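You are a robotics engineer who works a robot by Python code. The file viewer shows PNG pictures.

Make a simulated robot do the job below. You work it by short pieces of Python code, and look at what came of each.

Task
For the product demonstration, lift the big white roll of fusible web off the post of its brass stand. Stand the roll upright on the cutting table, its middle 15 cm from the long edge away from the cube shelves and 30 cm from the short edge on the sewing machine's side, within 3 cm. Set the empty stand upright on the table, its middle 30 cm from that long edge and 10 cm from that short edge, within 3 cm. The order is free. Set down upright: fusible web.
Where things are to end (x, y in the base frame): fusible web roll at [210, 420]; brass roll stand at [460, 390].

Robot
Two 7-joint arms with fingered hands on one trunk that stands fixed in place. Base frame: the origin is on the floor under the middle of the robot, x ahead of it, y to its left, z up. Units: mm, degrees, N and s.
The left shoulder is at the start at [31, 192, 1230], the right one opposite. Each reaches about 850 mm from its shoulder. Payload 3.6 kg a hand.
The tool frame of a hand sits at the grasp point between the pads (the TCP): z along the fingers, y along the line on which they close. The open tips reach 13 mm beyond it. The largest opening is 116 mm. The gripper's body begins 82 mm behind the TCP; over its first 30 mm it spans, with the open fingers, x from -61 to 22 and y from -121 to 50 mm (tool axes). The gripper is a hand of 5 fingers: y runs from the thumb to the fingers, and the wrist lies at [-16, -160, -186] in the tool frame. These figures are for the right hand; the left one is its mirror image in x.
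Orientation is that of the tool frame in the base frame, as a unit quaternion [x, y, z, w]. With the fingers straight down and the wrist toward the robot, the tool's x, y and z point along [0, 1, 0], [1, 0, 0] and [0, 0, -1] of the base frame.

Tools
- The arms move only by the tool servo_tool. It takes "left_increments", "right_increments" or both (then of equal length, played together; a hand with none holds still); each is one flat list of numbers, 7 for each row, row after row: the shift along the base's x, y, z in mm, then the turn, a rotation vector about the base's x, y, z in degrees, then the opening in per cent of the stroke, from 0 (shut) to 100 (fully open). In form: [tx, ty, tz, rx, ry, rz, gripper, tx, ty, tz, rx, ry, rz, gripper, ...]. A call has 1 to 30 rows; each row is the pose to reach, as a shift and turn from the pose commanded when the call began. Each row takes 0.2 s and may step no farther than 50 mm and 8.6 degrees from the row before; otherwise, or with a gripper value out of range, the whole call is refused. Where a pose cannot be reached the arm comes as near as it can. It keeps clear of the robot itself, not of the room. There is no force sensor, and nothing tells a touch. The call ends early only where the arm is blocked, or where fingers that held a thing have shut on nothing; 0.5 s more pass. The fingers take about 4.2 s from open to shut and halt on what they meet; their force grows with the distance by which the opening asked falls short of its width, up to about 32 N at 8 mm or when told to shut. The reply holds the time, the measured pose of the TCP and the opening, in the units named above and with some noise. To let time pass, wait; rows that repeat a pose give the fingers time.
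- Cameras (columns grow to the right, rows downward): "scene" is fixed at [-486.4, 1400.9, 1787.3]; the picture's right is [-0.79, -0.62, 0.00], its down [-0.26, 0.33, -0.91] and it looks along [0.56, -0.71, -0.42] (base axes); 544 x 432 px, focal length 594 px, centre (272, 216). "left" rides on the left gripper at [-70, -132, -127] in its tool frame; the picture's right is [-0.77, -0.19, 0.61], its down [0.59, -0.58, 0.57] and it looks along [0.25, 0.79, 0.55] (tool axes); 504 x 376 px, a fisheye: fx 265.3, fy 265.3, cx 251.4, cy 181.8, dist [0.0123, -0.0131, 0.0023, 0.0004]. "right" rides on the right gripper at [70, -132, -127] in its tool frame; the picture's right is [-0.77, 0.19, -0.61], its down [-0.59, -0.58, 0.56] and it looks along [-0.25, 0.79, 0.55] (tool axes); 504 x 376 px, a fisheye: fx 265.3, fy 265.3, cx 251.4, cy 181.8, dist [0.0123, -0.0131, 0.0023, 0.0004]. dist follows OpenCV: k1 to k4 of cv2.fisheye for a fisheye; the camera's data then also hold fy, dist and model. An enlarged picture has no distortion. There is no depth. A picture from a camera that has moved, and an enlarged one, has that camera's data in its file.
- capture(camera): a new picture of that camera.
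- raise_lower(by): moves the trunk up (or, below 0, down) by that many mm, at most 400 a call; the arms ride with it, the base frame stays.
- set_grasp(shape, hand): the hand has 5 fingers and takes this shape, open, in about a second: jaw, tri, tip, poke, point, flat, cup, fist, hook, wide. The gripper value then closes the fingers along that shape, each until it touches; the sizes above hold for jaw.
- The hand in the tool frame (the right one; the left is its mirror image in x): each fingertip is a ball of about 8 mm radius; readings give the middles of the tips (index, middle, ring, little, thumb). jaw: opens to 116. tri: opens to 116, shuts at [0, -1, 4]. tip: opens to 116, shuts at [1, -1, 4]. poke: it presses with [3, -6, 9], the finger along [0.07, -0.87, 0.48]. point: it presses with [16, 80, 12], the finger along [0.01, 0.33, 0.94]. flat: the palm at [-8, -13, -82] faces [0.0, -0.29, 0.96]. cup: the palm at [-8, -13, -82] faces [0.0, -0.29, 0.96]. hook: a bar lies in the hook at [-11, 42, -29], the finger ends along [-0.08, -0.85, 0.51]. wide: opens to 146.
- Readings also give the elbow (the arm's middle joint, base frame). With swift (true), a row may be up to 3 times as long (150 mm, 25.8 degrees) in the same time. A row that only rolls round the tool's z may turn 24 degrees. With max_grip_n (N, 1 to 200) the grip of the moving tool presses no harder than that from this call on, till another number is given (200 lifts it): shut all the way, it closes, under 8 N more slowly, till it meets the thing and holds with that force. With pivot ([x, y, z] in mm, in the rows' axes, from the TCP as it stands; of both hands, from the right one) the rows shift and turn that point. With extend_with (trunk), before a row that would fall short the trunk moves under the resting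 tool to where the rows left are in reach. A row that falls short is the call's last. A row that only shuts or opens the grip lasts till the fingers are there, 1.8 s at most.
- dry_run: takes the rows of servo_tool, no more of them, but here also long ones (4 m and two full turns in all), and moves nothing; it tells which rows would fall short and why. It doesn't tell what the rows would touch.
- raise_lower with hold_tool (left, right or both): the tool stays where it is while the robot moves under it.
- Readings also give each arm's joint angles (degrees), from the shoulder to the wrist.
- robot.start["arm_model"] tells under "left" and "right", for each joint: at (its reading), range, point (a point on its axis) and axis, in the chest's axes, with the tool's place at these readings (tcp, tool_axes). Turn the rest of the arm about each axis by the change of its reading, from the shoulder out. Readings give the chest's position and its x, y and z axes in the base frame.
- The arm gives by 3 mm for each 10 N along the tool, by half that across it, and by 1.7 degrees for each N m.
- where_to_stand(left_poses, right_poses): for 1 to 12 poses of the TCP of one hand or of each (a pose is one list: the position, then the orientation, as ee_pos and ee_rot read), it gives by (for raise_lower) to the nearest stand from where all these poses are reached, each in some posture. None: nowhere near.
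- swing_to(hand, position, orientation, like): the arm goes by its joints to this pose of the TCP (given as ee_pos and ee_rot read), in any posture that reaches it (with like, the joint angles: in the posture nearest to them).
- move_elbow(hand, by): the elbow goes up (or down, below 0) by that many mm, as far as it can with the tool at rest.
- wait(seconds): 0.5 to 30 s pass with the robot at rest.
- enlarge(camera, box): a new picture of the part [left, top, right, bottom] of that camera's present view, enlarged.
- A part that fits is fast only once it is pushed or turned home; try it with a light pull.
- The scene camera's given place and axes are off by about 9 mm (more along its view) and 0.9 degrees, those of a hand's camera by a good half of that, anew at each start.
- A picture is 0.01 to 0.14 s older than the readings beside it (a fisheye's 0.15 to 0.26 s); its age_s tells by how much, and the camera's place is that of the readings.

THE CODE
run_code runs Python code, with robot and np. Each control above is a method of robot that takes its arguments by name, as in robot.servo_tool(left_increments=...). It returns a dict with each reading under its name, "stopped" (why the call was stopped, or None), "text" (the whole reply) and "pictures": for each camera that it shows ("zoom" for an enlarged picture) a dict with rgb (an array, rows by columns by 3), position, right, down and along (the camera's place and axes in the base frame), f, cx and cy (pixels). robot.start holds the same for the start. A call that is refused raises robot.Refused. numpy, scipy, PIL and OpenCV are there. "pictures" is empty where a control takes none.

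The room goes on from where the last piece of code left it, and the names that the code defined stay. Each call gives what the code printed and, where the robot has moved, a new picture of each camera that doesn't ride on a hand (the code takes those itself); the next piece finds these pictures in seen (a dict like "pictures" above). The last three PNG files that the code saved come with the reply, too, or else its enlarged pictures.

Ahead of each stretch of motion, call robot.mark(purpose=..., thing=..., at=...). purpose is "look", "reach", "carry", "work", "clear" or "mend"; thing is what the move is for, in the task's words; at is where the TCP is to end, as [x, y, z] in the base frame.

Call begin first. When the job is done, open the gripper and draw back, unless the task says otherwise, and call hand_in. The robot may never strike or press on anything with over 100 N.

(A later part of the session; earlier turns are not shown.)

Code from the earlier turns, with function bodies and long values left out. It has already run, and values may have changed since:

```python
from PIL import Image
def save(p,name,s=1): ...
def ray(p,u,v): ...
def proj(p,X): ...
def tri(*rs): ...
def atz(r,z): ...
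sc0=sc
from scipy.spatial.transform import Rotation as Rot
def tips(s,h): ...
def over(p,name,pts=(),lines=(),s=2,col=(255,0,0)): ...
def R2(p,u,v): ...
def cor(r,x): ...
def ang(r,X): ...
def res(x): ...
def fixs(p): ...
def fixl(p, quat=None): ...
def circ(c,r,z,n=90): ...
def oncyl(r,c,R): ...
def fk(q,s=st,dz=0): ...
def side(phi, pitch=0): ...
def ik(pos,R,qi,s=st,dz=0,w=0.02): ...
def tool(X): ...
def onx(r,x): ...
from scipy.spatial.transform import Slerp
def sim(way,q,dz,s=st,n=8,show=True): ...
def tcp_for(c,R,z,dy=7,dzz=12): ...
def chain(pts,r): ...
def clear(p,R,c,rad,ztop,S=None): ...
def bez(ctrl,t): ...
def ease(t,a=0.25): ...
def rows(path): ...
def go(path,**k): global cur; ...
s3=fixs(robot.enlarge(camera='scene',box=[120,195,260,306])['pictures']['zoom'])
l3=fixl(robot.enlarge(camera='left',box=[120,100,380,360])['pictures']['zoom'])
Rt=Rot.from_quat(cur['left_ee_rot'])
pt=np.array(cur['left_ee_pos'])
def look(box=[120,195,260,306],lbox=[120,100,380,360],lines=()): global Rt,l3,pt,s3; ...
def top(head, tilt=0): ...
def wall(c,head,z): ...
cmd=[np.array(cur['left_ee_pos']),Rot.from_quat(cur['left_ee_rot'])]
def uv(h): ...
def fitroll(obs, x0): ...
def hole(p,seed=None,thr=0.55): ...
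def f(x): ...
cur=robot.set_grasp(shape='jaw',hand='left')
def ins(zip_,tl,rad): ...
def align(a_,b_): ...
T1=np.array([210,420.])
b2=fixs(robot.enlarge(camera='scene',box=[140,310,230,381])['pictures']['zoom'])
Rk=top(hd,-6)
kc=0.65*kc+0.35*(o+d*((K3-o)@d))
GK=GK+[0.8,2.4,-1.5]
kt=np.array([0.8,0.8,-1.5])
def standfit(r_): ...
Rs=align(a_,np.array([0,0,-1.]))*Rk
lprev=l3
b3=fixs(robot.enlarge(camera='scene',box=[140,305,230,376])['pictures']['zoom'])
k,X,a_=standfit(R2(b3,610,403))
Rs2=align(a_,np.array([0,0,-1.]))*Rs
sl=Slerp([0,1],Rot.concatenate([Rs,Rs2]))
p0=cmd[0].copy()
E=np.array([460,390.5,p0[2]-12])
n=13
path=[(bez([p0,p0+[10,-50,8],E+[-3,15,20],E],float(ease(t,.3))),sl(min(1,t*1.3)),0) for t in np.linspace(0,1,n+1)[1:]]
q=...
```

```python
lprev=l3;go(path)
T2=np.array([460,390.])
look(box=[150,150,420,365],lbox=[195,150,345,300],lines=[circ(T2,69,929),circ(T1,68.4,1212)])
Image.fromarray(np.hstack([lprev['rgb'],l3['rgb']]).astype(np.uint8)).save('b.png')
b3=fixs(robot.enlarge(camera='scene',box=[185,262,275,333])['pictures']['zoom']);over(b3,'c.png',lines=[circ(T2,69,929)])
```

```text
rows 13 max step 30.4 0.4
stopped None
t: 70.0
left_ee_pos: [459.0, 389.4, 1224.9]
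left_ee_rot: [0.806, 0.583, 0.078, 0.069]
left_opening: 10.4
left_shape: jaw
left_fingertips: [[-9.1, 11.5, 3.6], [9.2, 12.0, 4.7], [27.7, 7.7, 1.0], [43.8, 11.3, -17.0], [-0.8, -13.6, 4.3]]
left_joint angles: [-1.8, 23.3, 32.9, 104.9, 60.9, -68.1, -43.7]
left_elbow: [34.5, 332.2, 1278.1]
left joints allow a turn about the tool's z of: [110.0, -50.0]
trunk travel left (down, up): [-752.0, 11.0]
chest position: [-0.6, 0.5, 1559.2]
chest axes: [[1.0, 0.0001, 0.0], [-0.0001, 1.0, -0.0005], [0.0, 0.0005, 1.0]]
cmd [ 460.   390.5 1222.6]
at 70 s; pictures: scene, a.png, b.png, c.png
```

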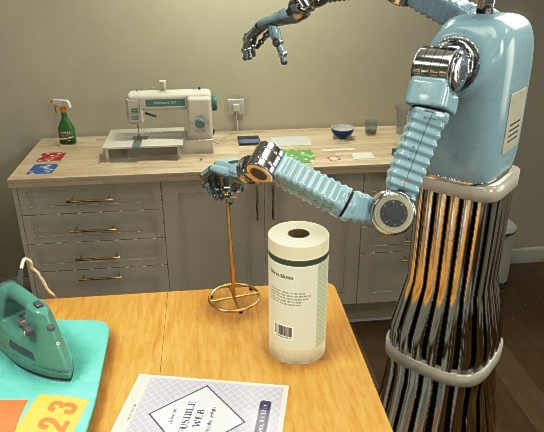

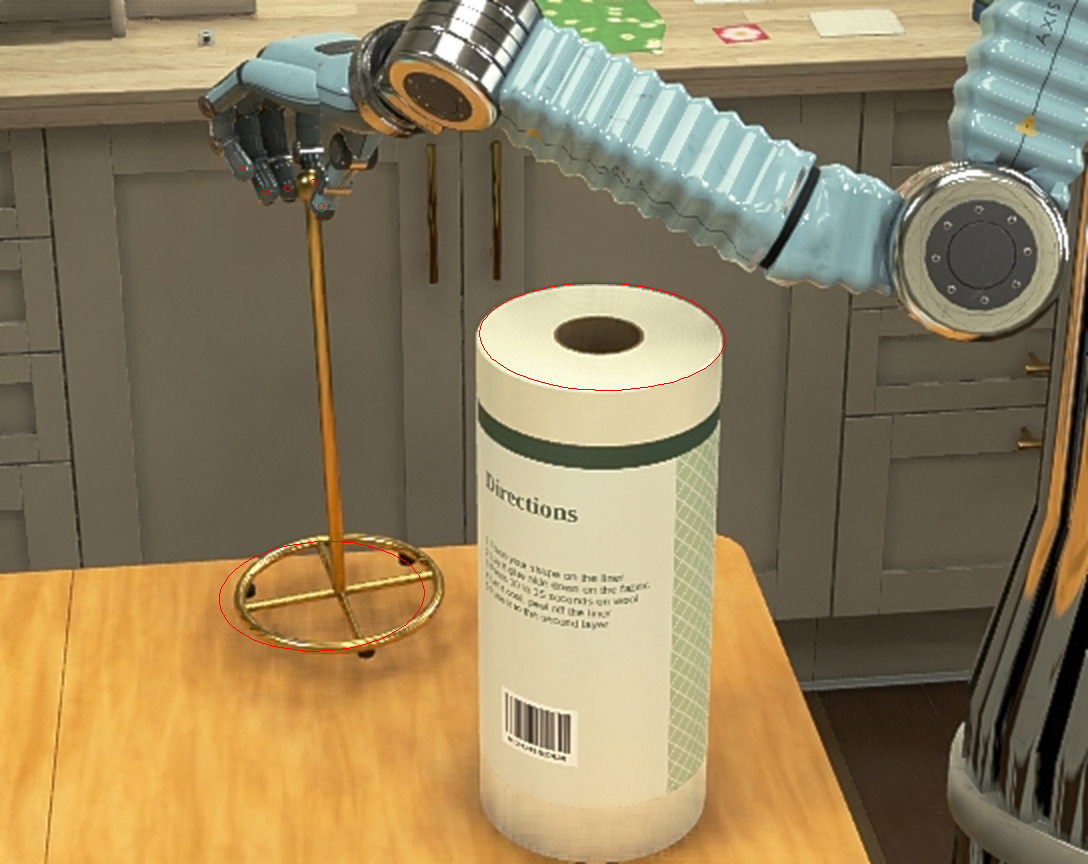

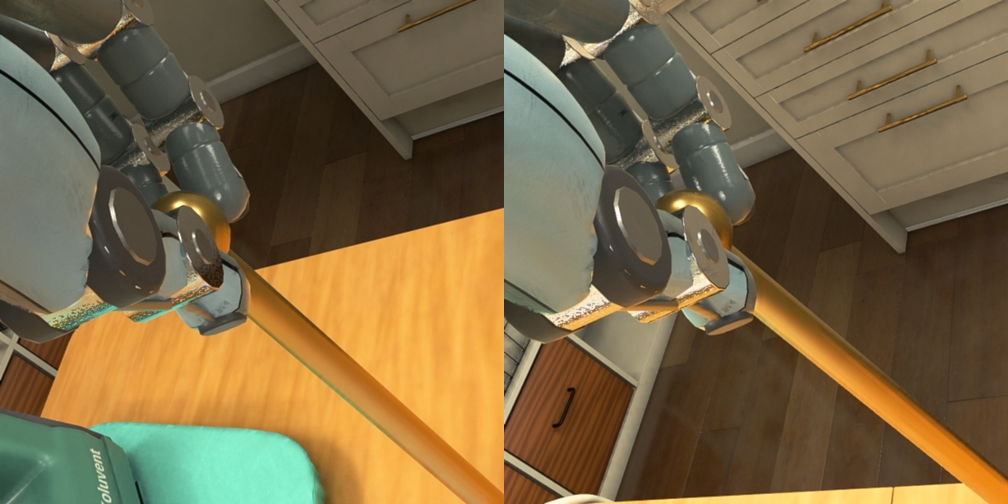

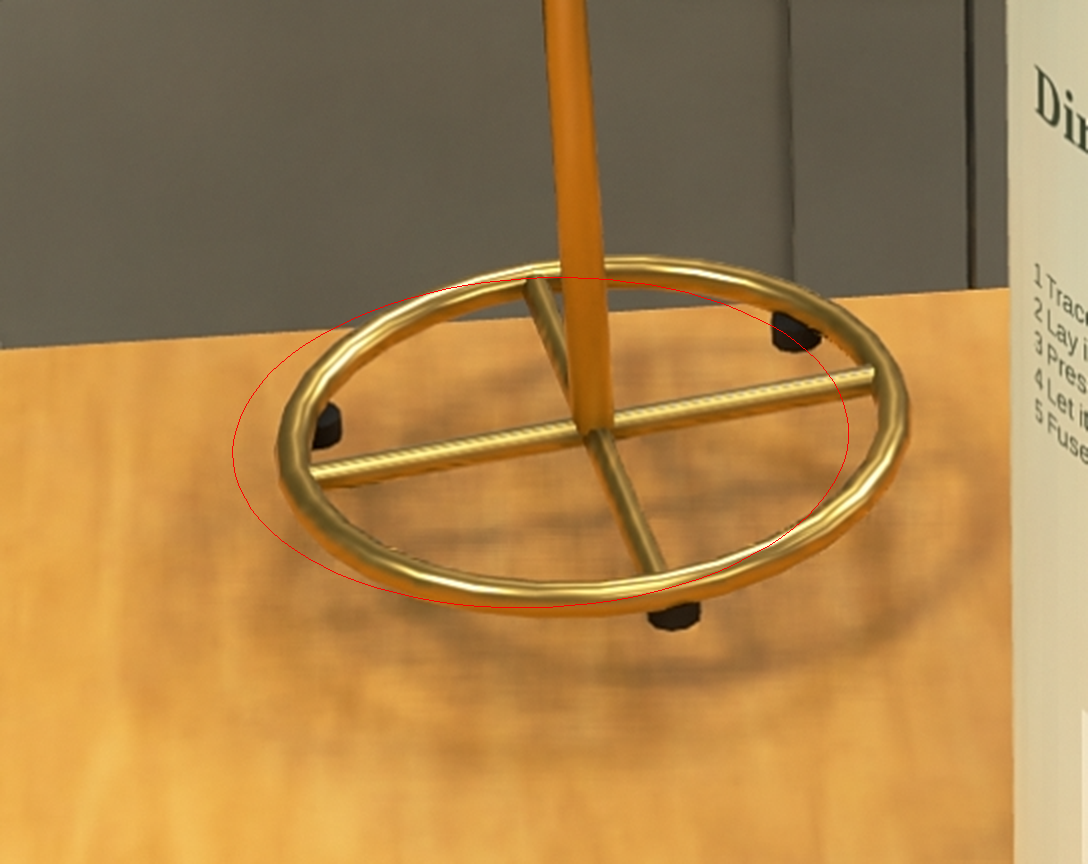

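```python
kt=np.array([0.8,0.3,-2.3]);k,X,a_=standfit(R2(b3,594,427))
Rs3=align(a_,np.array([0,0,-1.]))*Rs2;sl=Slerp([0,1],Rot.concatenate([Rs2,Rs3]));p0=cmd[0].copy();dxy=np.r_[T2-k[:2],0]
go([(p0+dxy*k_+[0,0,-z],sl(k_),0) for z,k_ in((2,.4),(7,.85),(12,1),(15.5,1),(17.5,1))])
look(box=[180,150,280,229],lbox=[195,150,345,300])
b3=fixs(robot.enlarge(camera='scene',box=[185,262,275,333])['pictures']['zoom']);over(b3,'c.png',lines=[circ(T2,69,913)])
```

```text
knob [ 459.1  390.1 1227.2] base [452.4 380.8 930. ] lean 2.1952608493135153
rows 5 max step 5.0 1.0
stopped None
t: 71.4
left_ee_pos: [460.3, 388.9, 1207.0]
left_ee_rot: [0.805, 0.581, 0.097, 0.067]
left_opening: 10.4
left_shape: jaw
left_fingertips: [[-9.1, 11.5, 3.6], [10.2, 12.6, 4.0], [27.7, 7.7, 1.0], [44.0, 10.1, -16.8], [-0.8, -13.6, 4.3]]
left_joint angles: [-2.8, 21.6, 32.1, 103.6, 60.7, -64.6, -47.9]
left_elbow: [25.2, 323.8, 1275.7]
left joints allow a turn about the tool's z of: [150.0, -40.0]
trunk travel left (down, up): [-752.0, 11.0]
chest position: [-0.8, 0.5, 1559.2]
chest axes: [[1.0, 0.0, 0.0001], [0.0, 1.0, -0.0004], [-0.0001, 0.0004, 1.0]]
cmd [ 460.9  390.4 1205.1]
at 71 s; pictures: scene, a.png, b.png, c.png
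```

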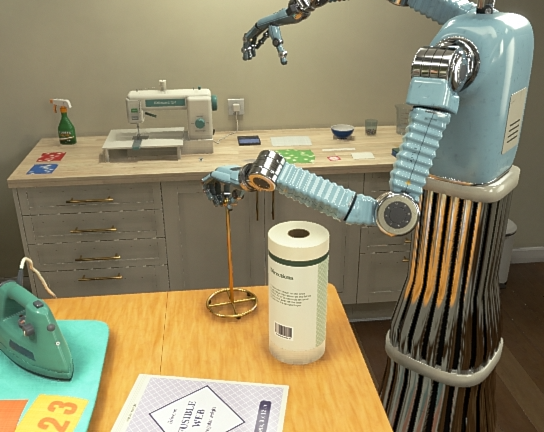

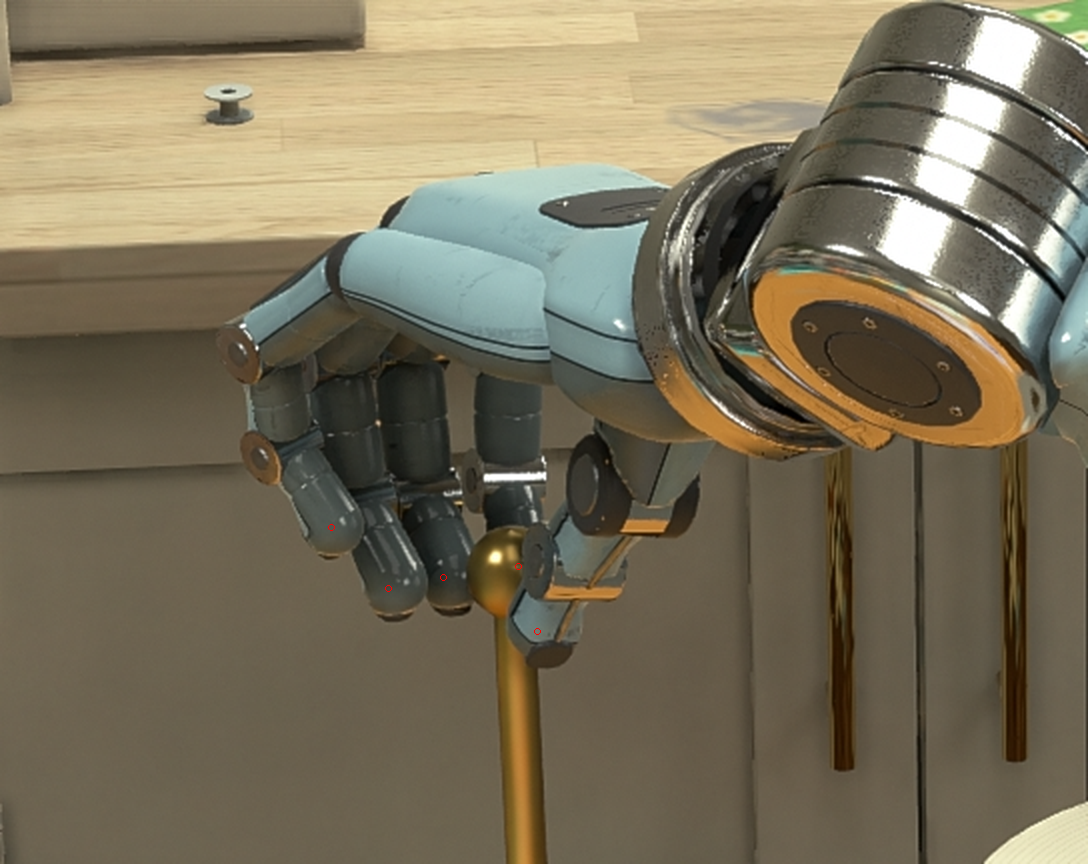

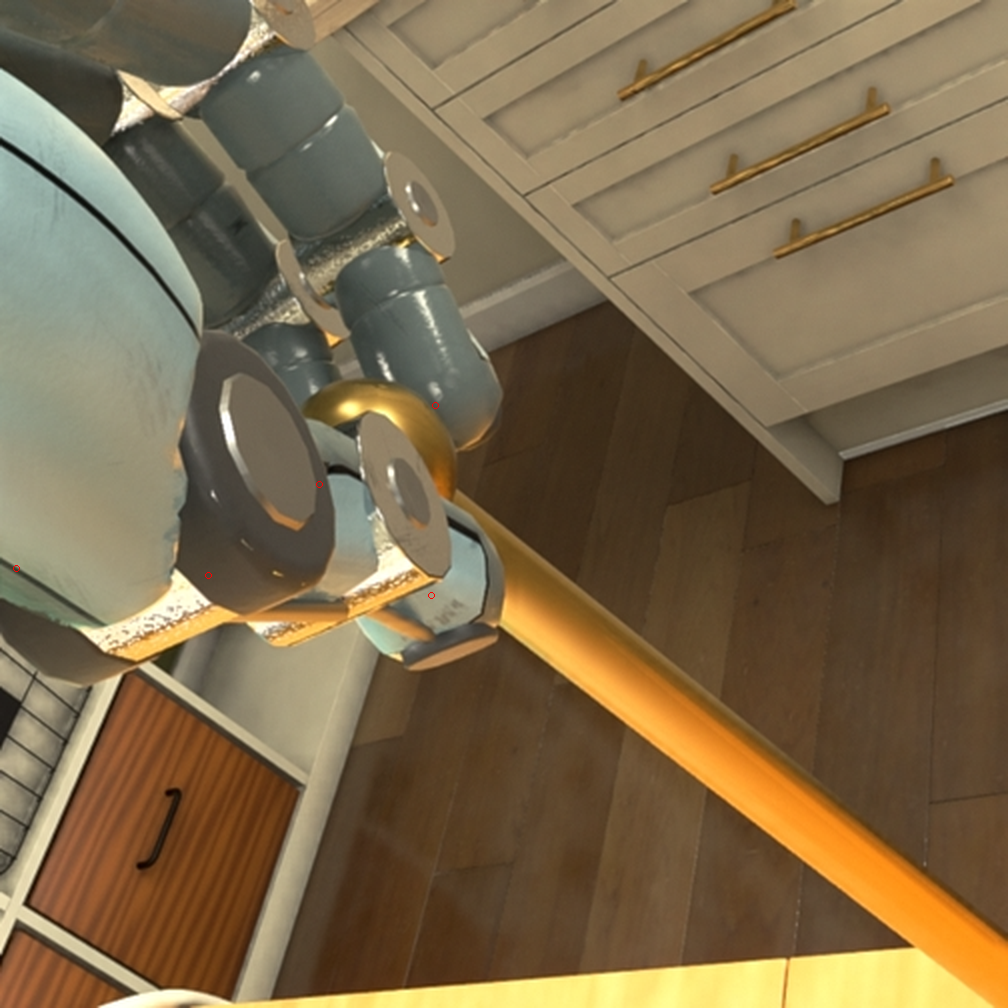

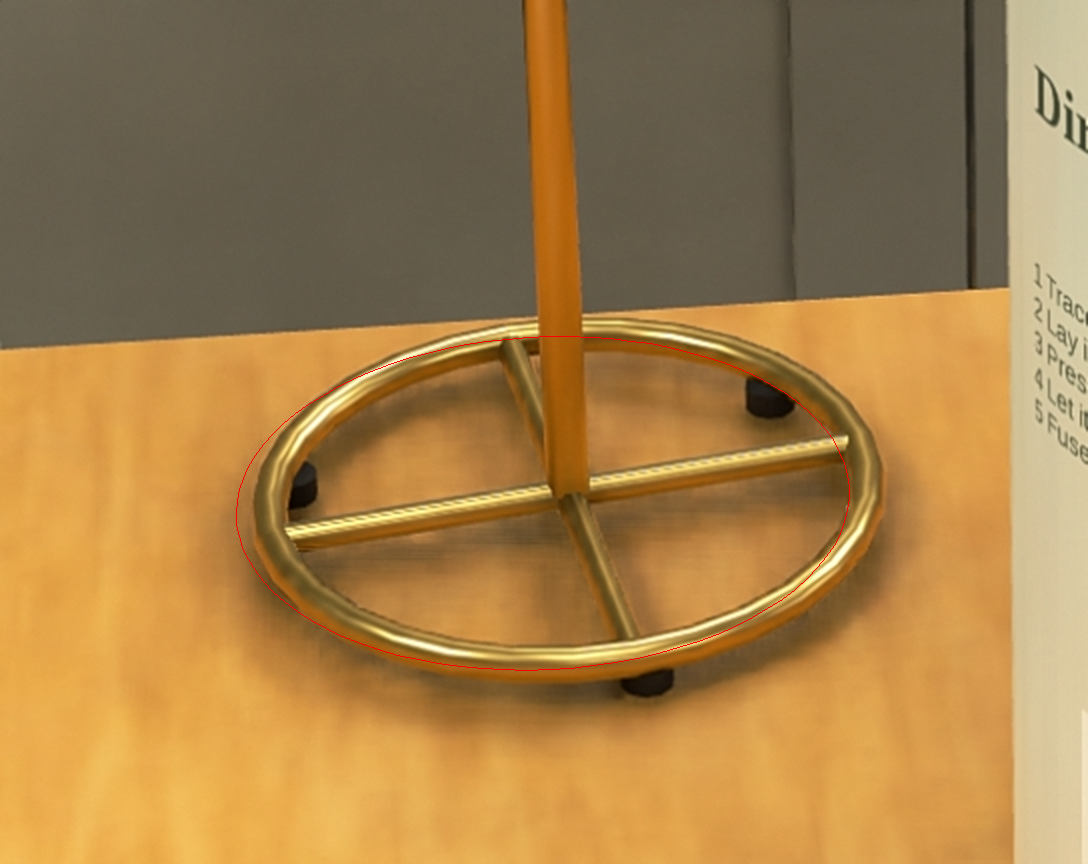

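```python
p0=cmd[0].copy()
robot.mark(purpose='clear',thing='brass roll stand',at=[float(v) for v in p0+[0,0,115]])
go([(p0+[0,0,z],Rs3,g) for z,g in((-.5,13),(-.5,18),(-.5,23),(-.5,28),(-.5,33),(0,38),(1,43),(4,48),(11,54),(24,60),(44,66),(68,72),(90,78),(106,84),(115,90))])
look(box=[130,110,450,380],lbox=None,lines=[circ(T2,69,913),circ(T1,68.4,1212),circ(T1,68.4,903.4)])
b3=fixs(robot.enlarge(camera='scene',box=[190,205,410,380])['pictures']['zoom']);save(b3,'c.png',2)
```

```text
rows 15 max step 24.0 0.0
stopped None
t: 76.9
left_ee_pos: [457.4, 387.8, 1322.4]
left_ee_rot: [0.805, 0.581, 0.097, 0.067]
left_opening: 105.4
left_shape: jaw
left_fingertips: [[-8.8, 59.4, 4.9], [8.9, 60.3, 3.5], [28.0, 61.4, 0.3], [43.8, 63.6, -17.3], [0.3, -61.3, 3.7]]
left_joint angles: [1.9, 30.6, 35.6, 115.1, 60.9, -76.7, -30.2]
left_elbow: [52.9, 366.2, 1299.8]
left joints allow a turn about the tool's z of: [160.0, -240.0]
trunk travel left (down, up): [-752.0, 11.0]
chest position: [-1.1, 0.3, 1559.2]
chest axes: [[1.0, 0.0, 0.0003], [0.0, 1.0, -0.0003], [-0.0003, 0.0003, 1.0]]
cmd [ 460.9  390.4 1320.1]
at 77 s; pictures: scene, a.png, b.png, c.png
```

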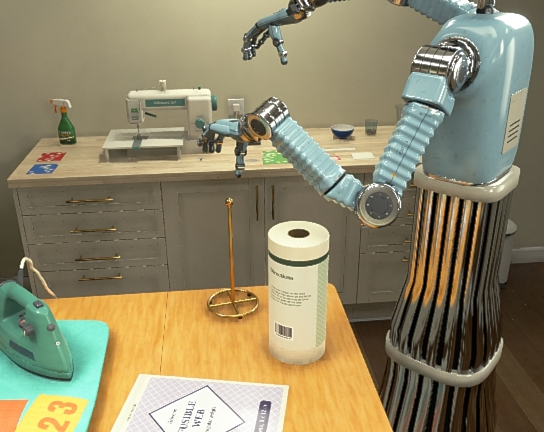

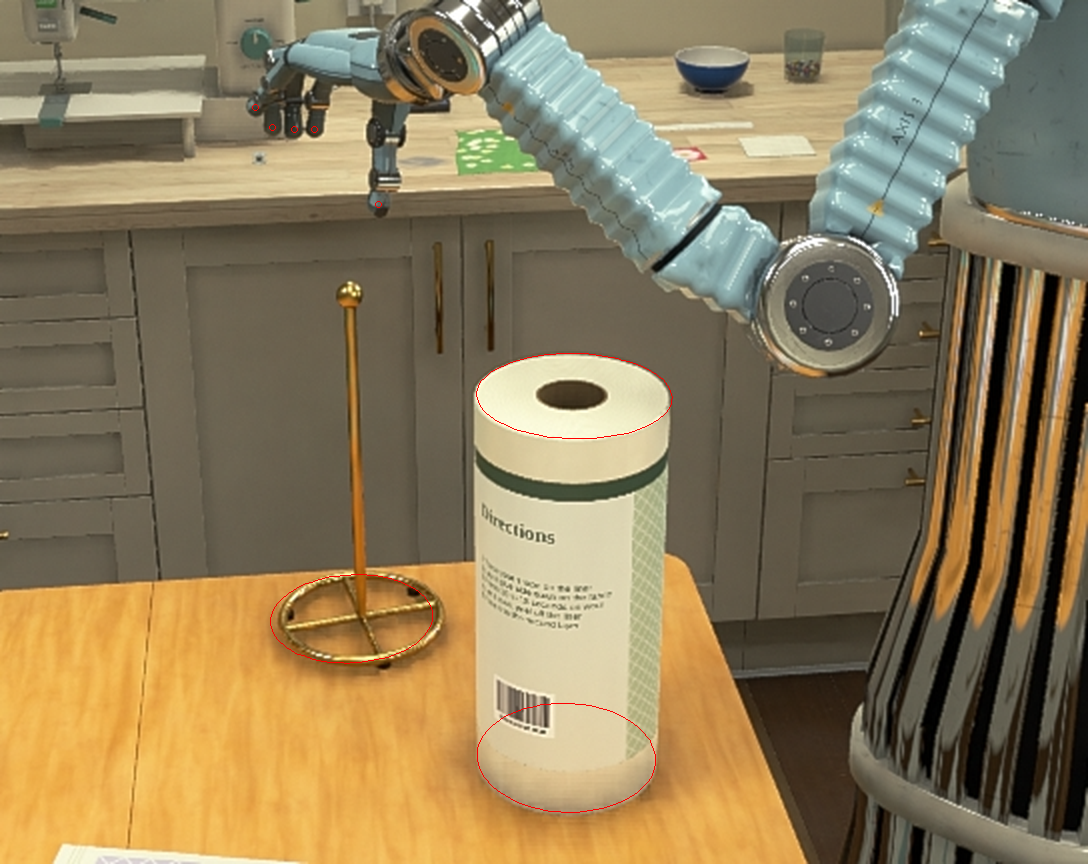

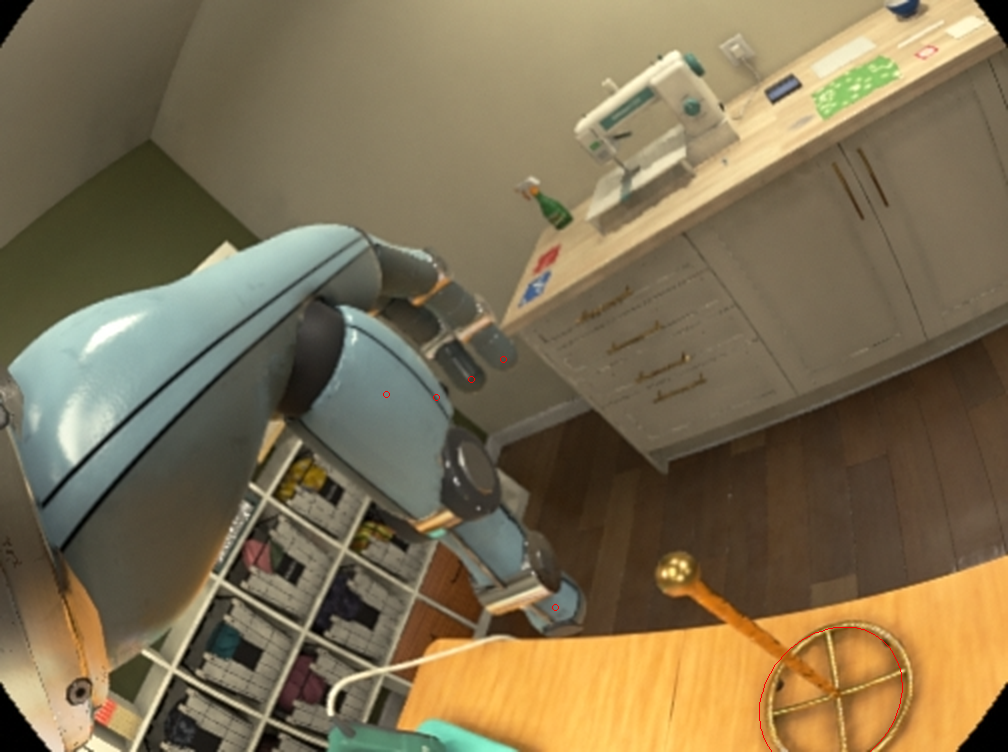

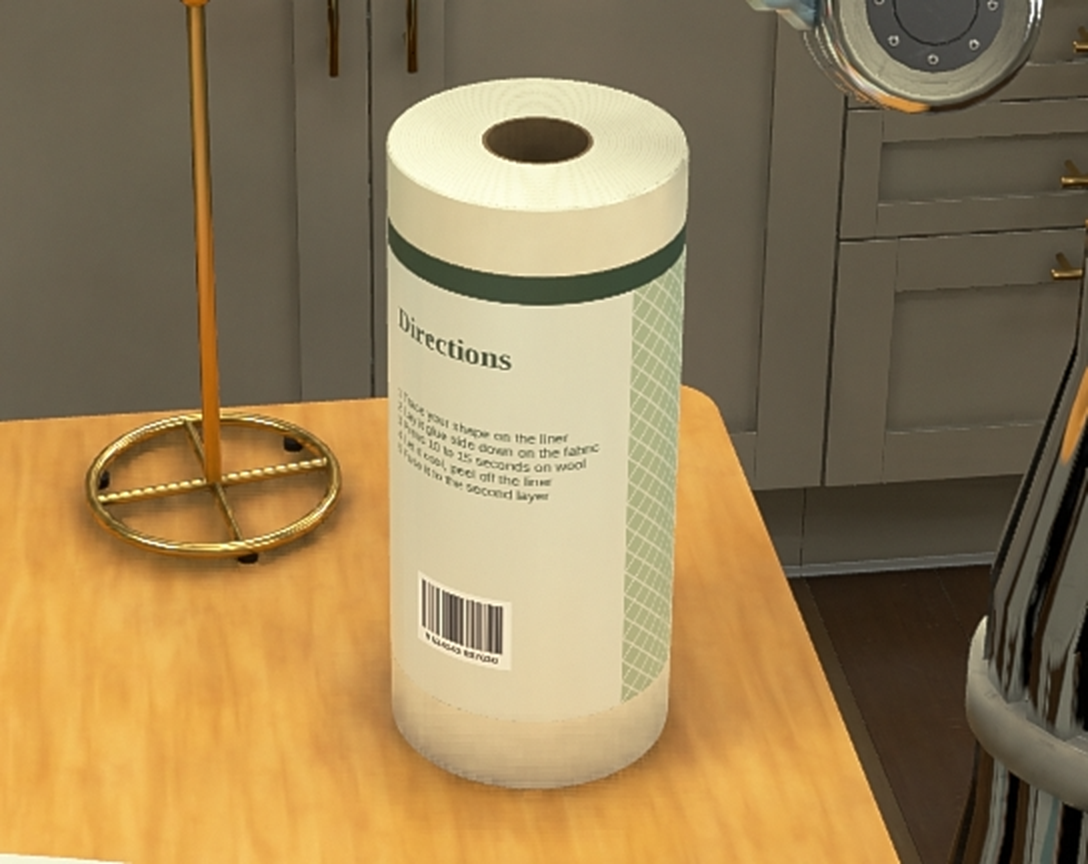

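```python
roll=atz(R2(b3,538,140),1212);stand=atz(R2(b3,214,481),913)
print('roll',roll,'stand',stand,'knob',tri(R2(s3,349,294),R2(l3,678,574))[0])
S=fixs(sc0);short=[atz(ray(S,*p),903) for p in[(60,298),(320,282)]];long_=[atz(R2(b3,*p),903) for p in[(722,420),(891,858)]]
def dl(X,L):
    d=(L[1]-L[0])[:2];d/=np.linalg.norm(d);v=(X-L[0])[:2];return abs(d[0]*v[1]-d[1]*v[0])
for n_,X in(('roll',roll),('stand',stand)):print(n_,'long',round(dl(X,long_)),'short',round(dl(X,short)))
```

```text
roll [ 210.7  421.6 1212. ] stand [454.8 382.8 913. ] knob [ 458.3  382.1 1209.5]
roll long 150 short 297
stand long 296 short 96
at 77 s; pictures: none, as the robot has not moved
```

Request:
hand_in()

```text
Handed in.
```

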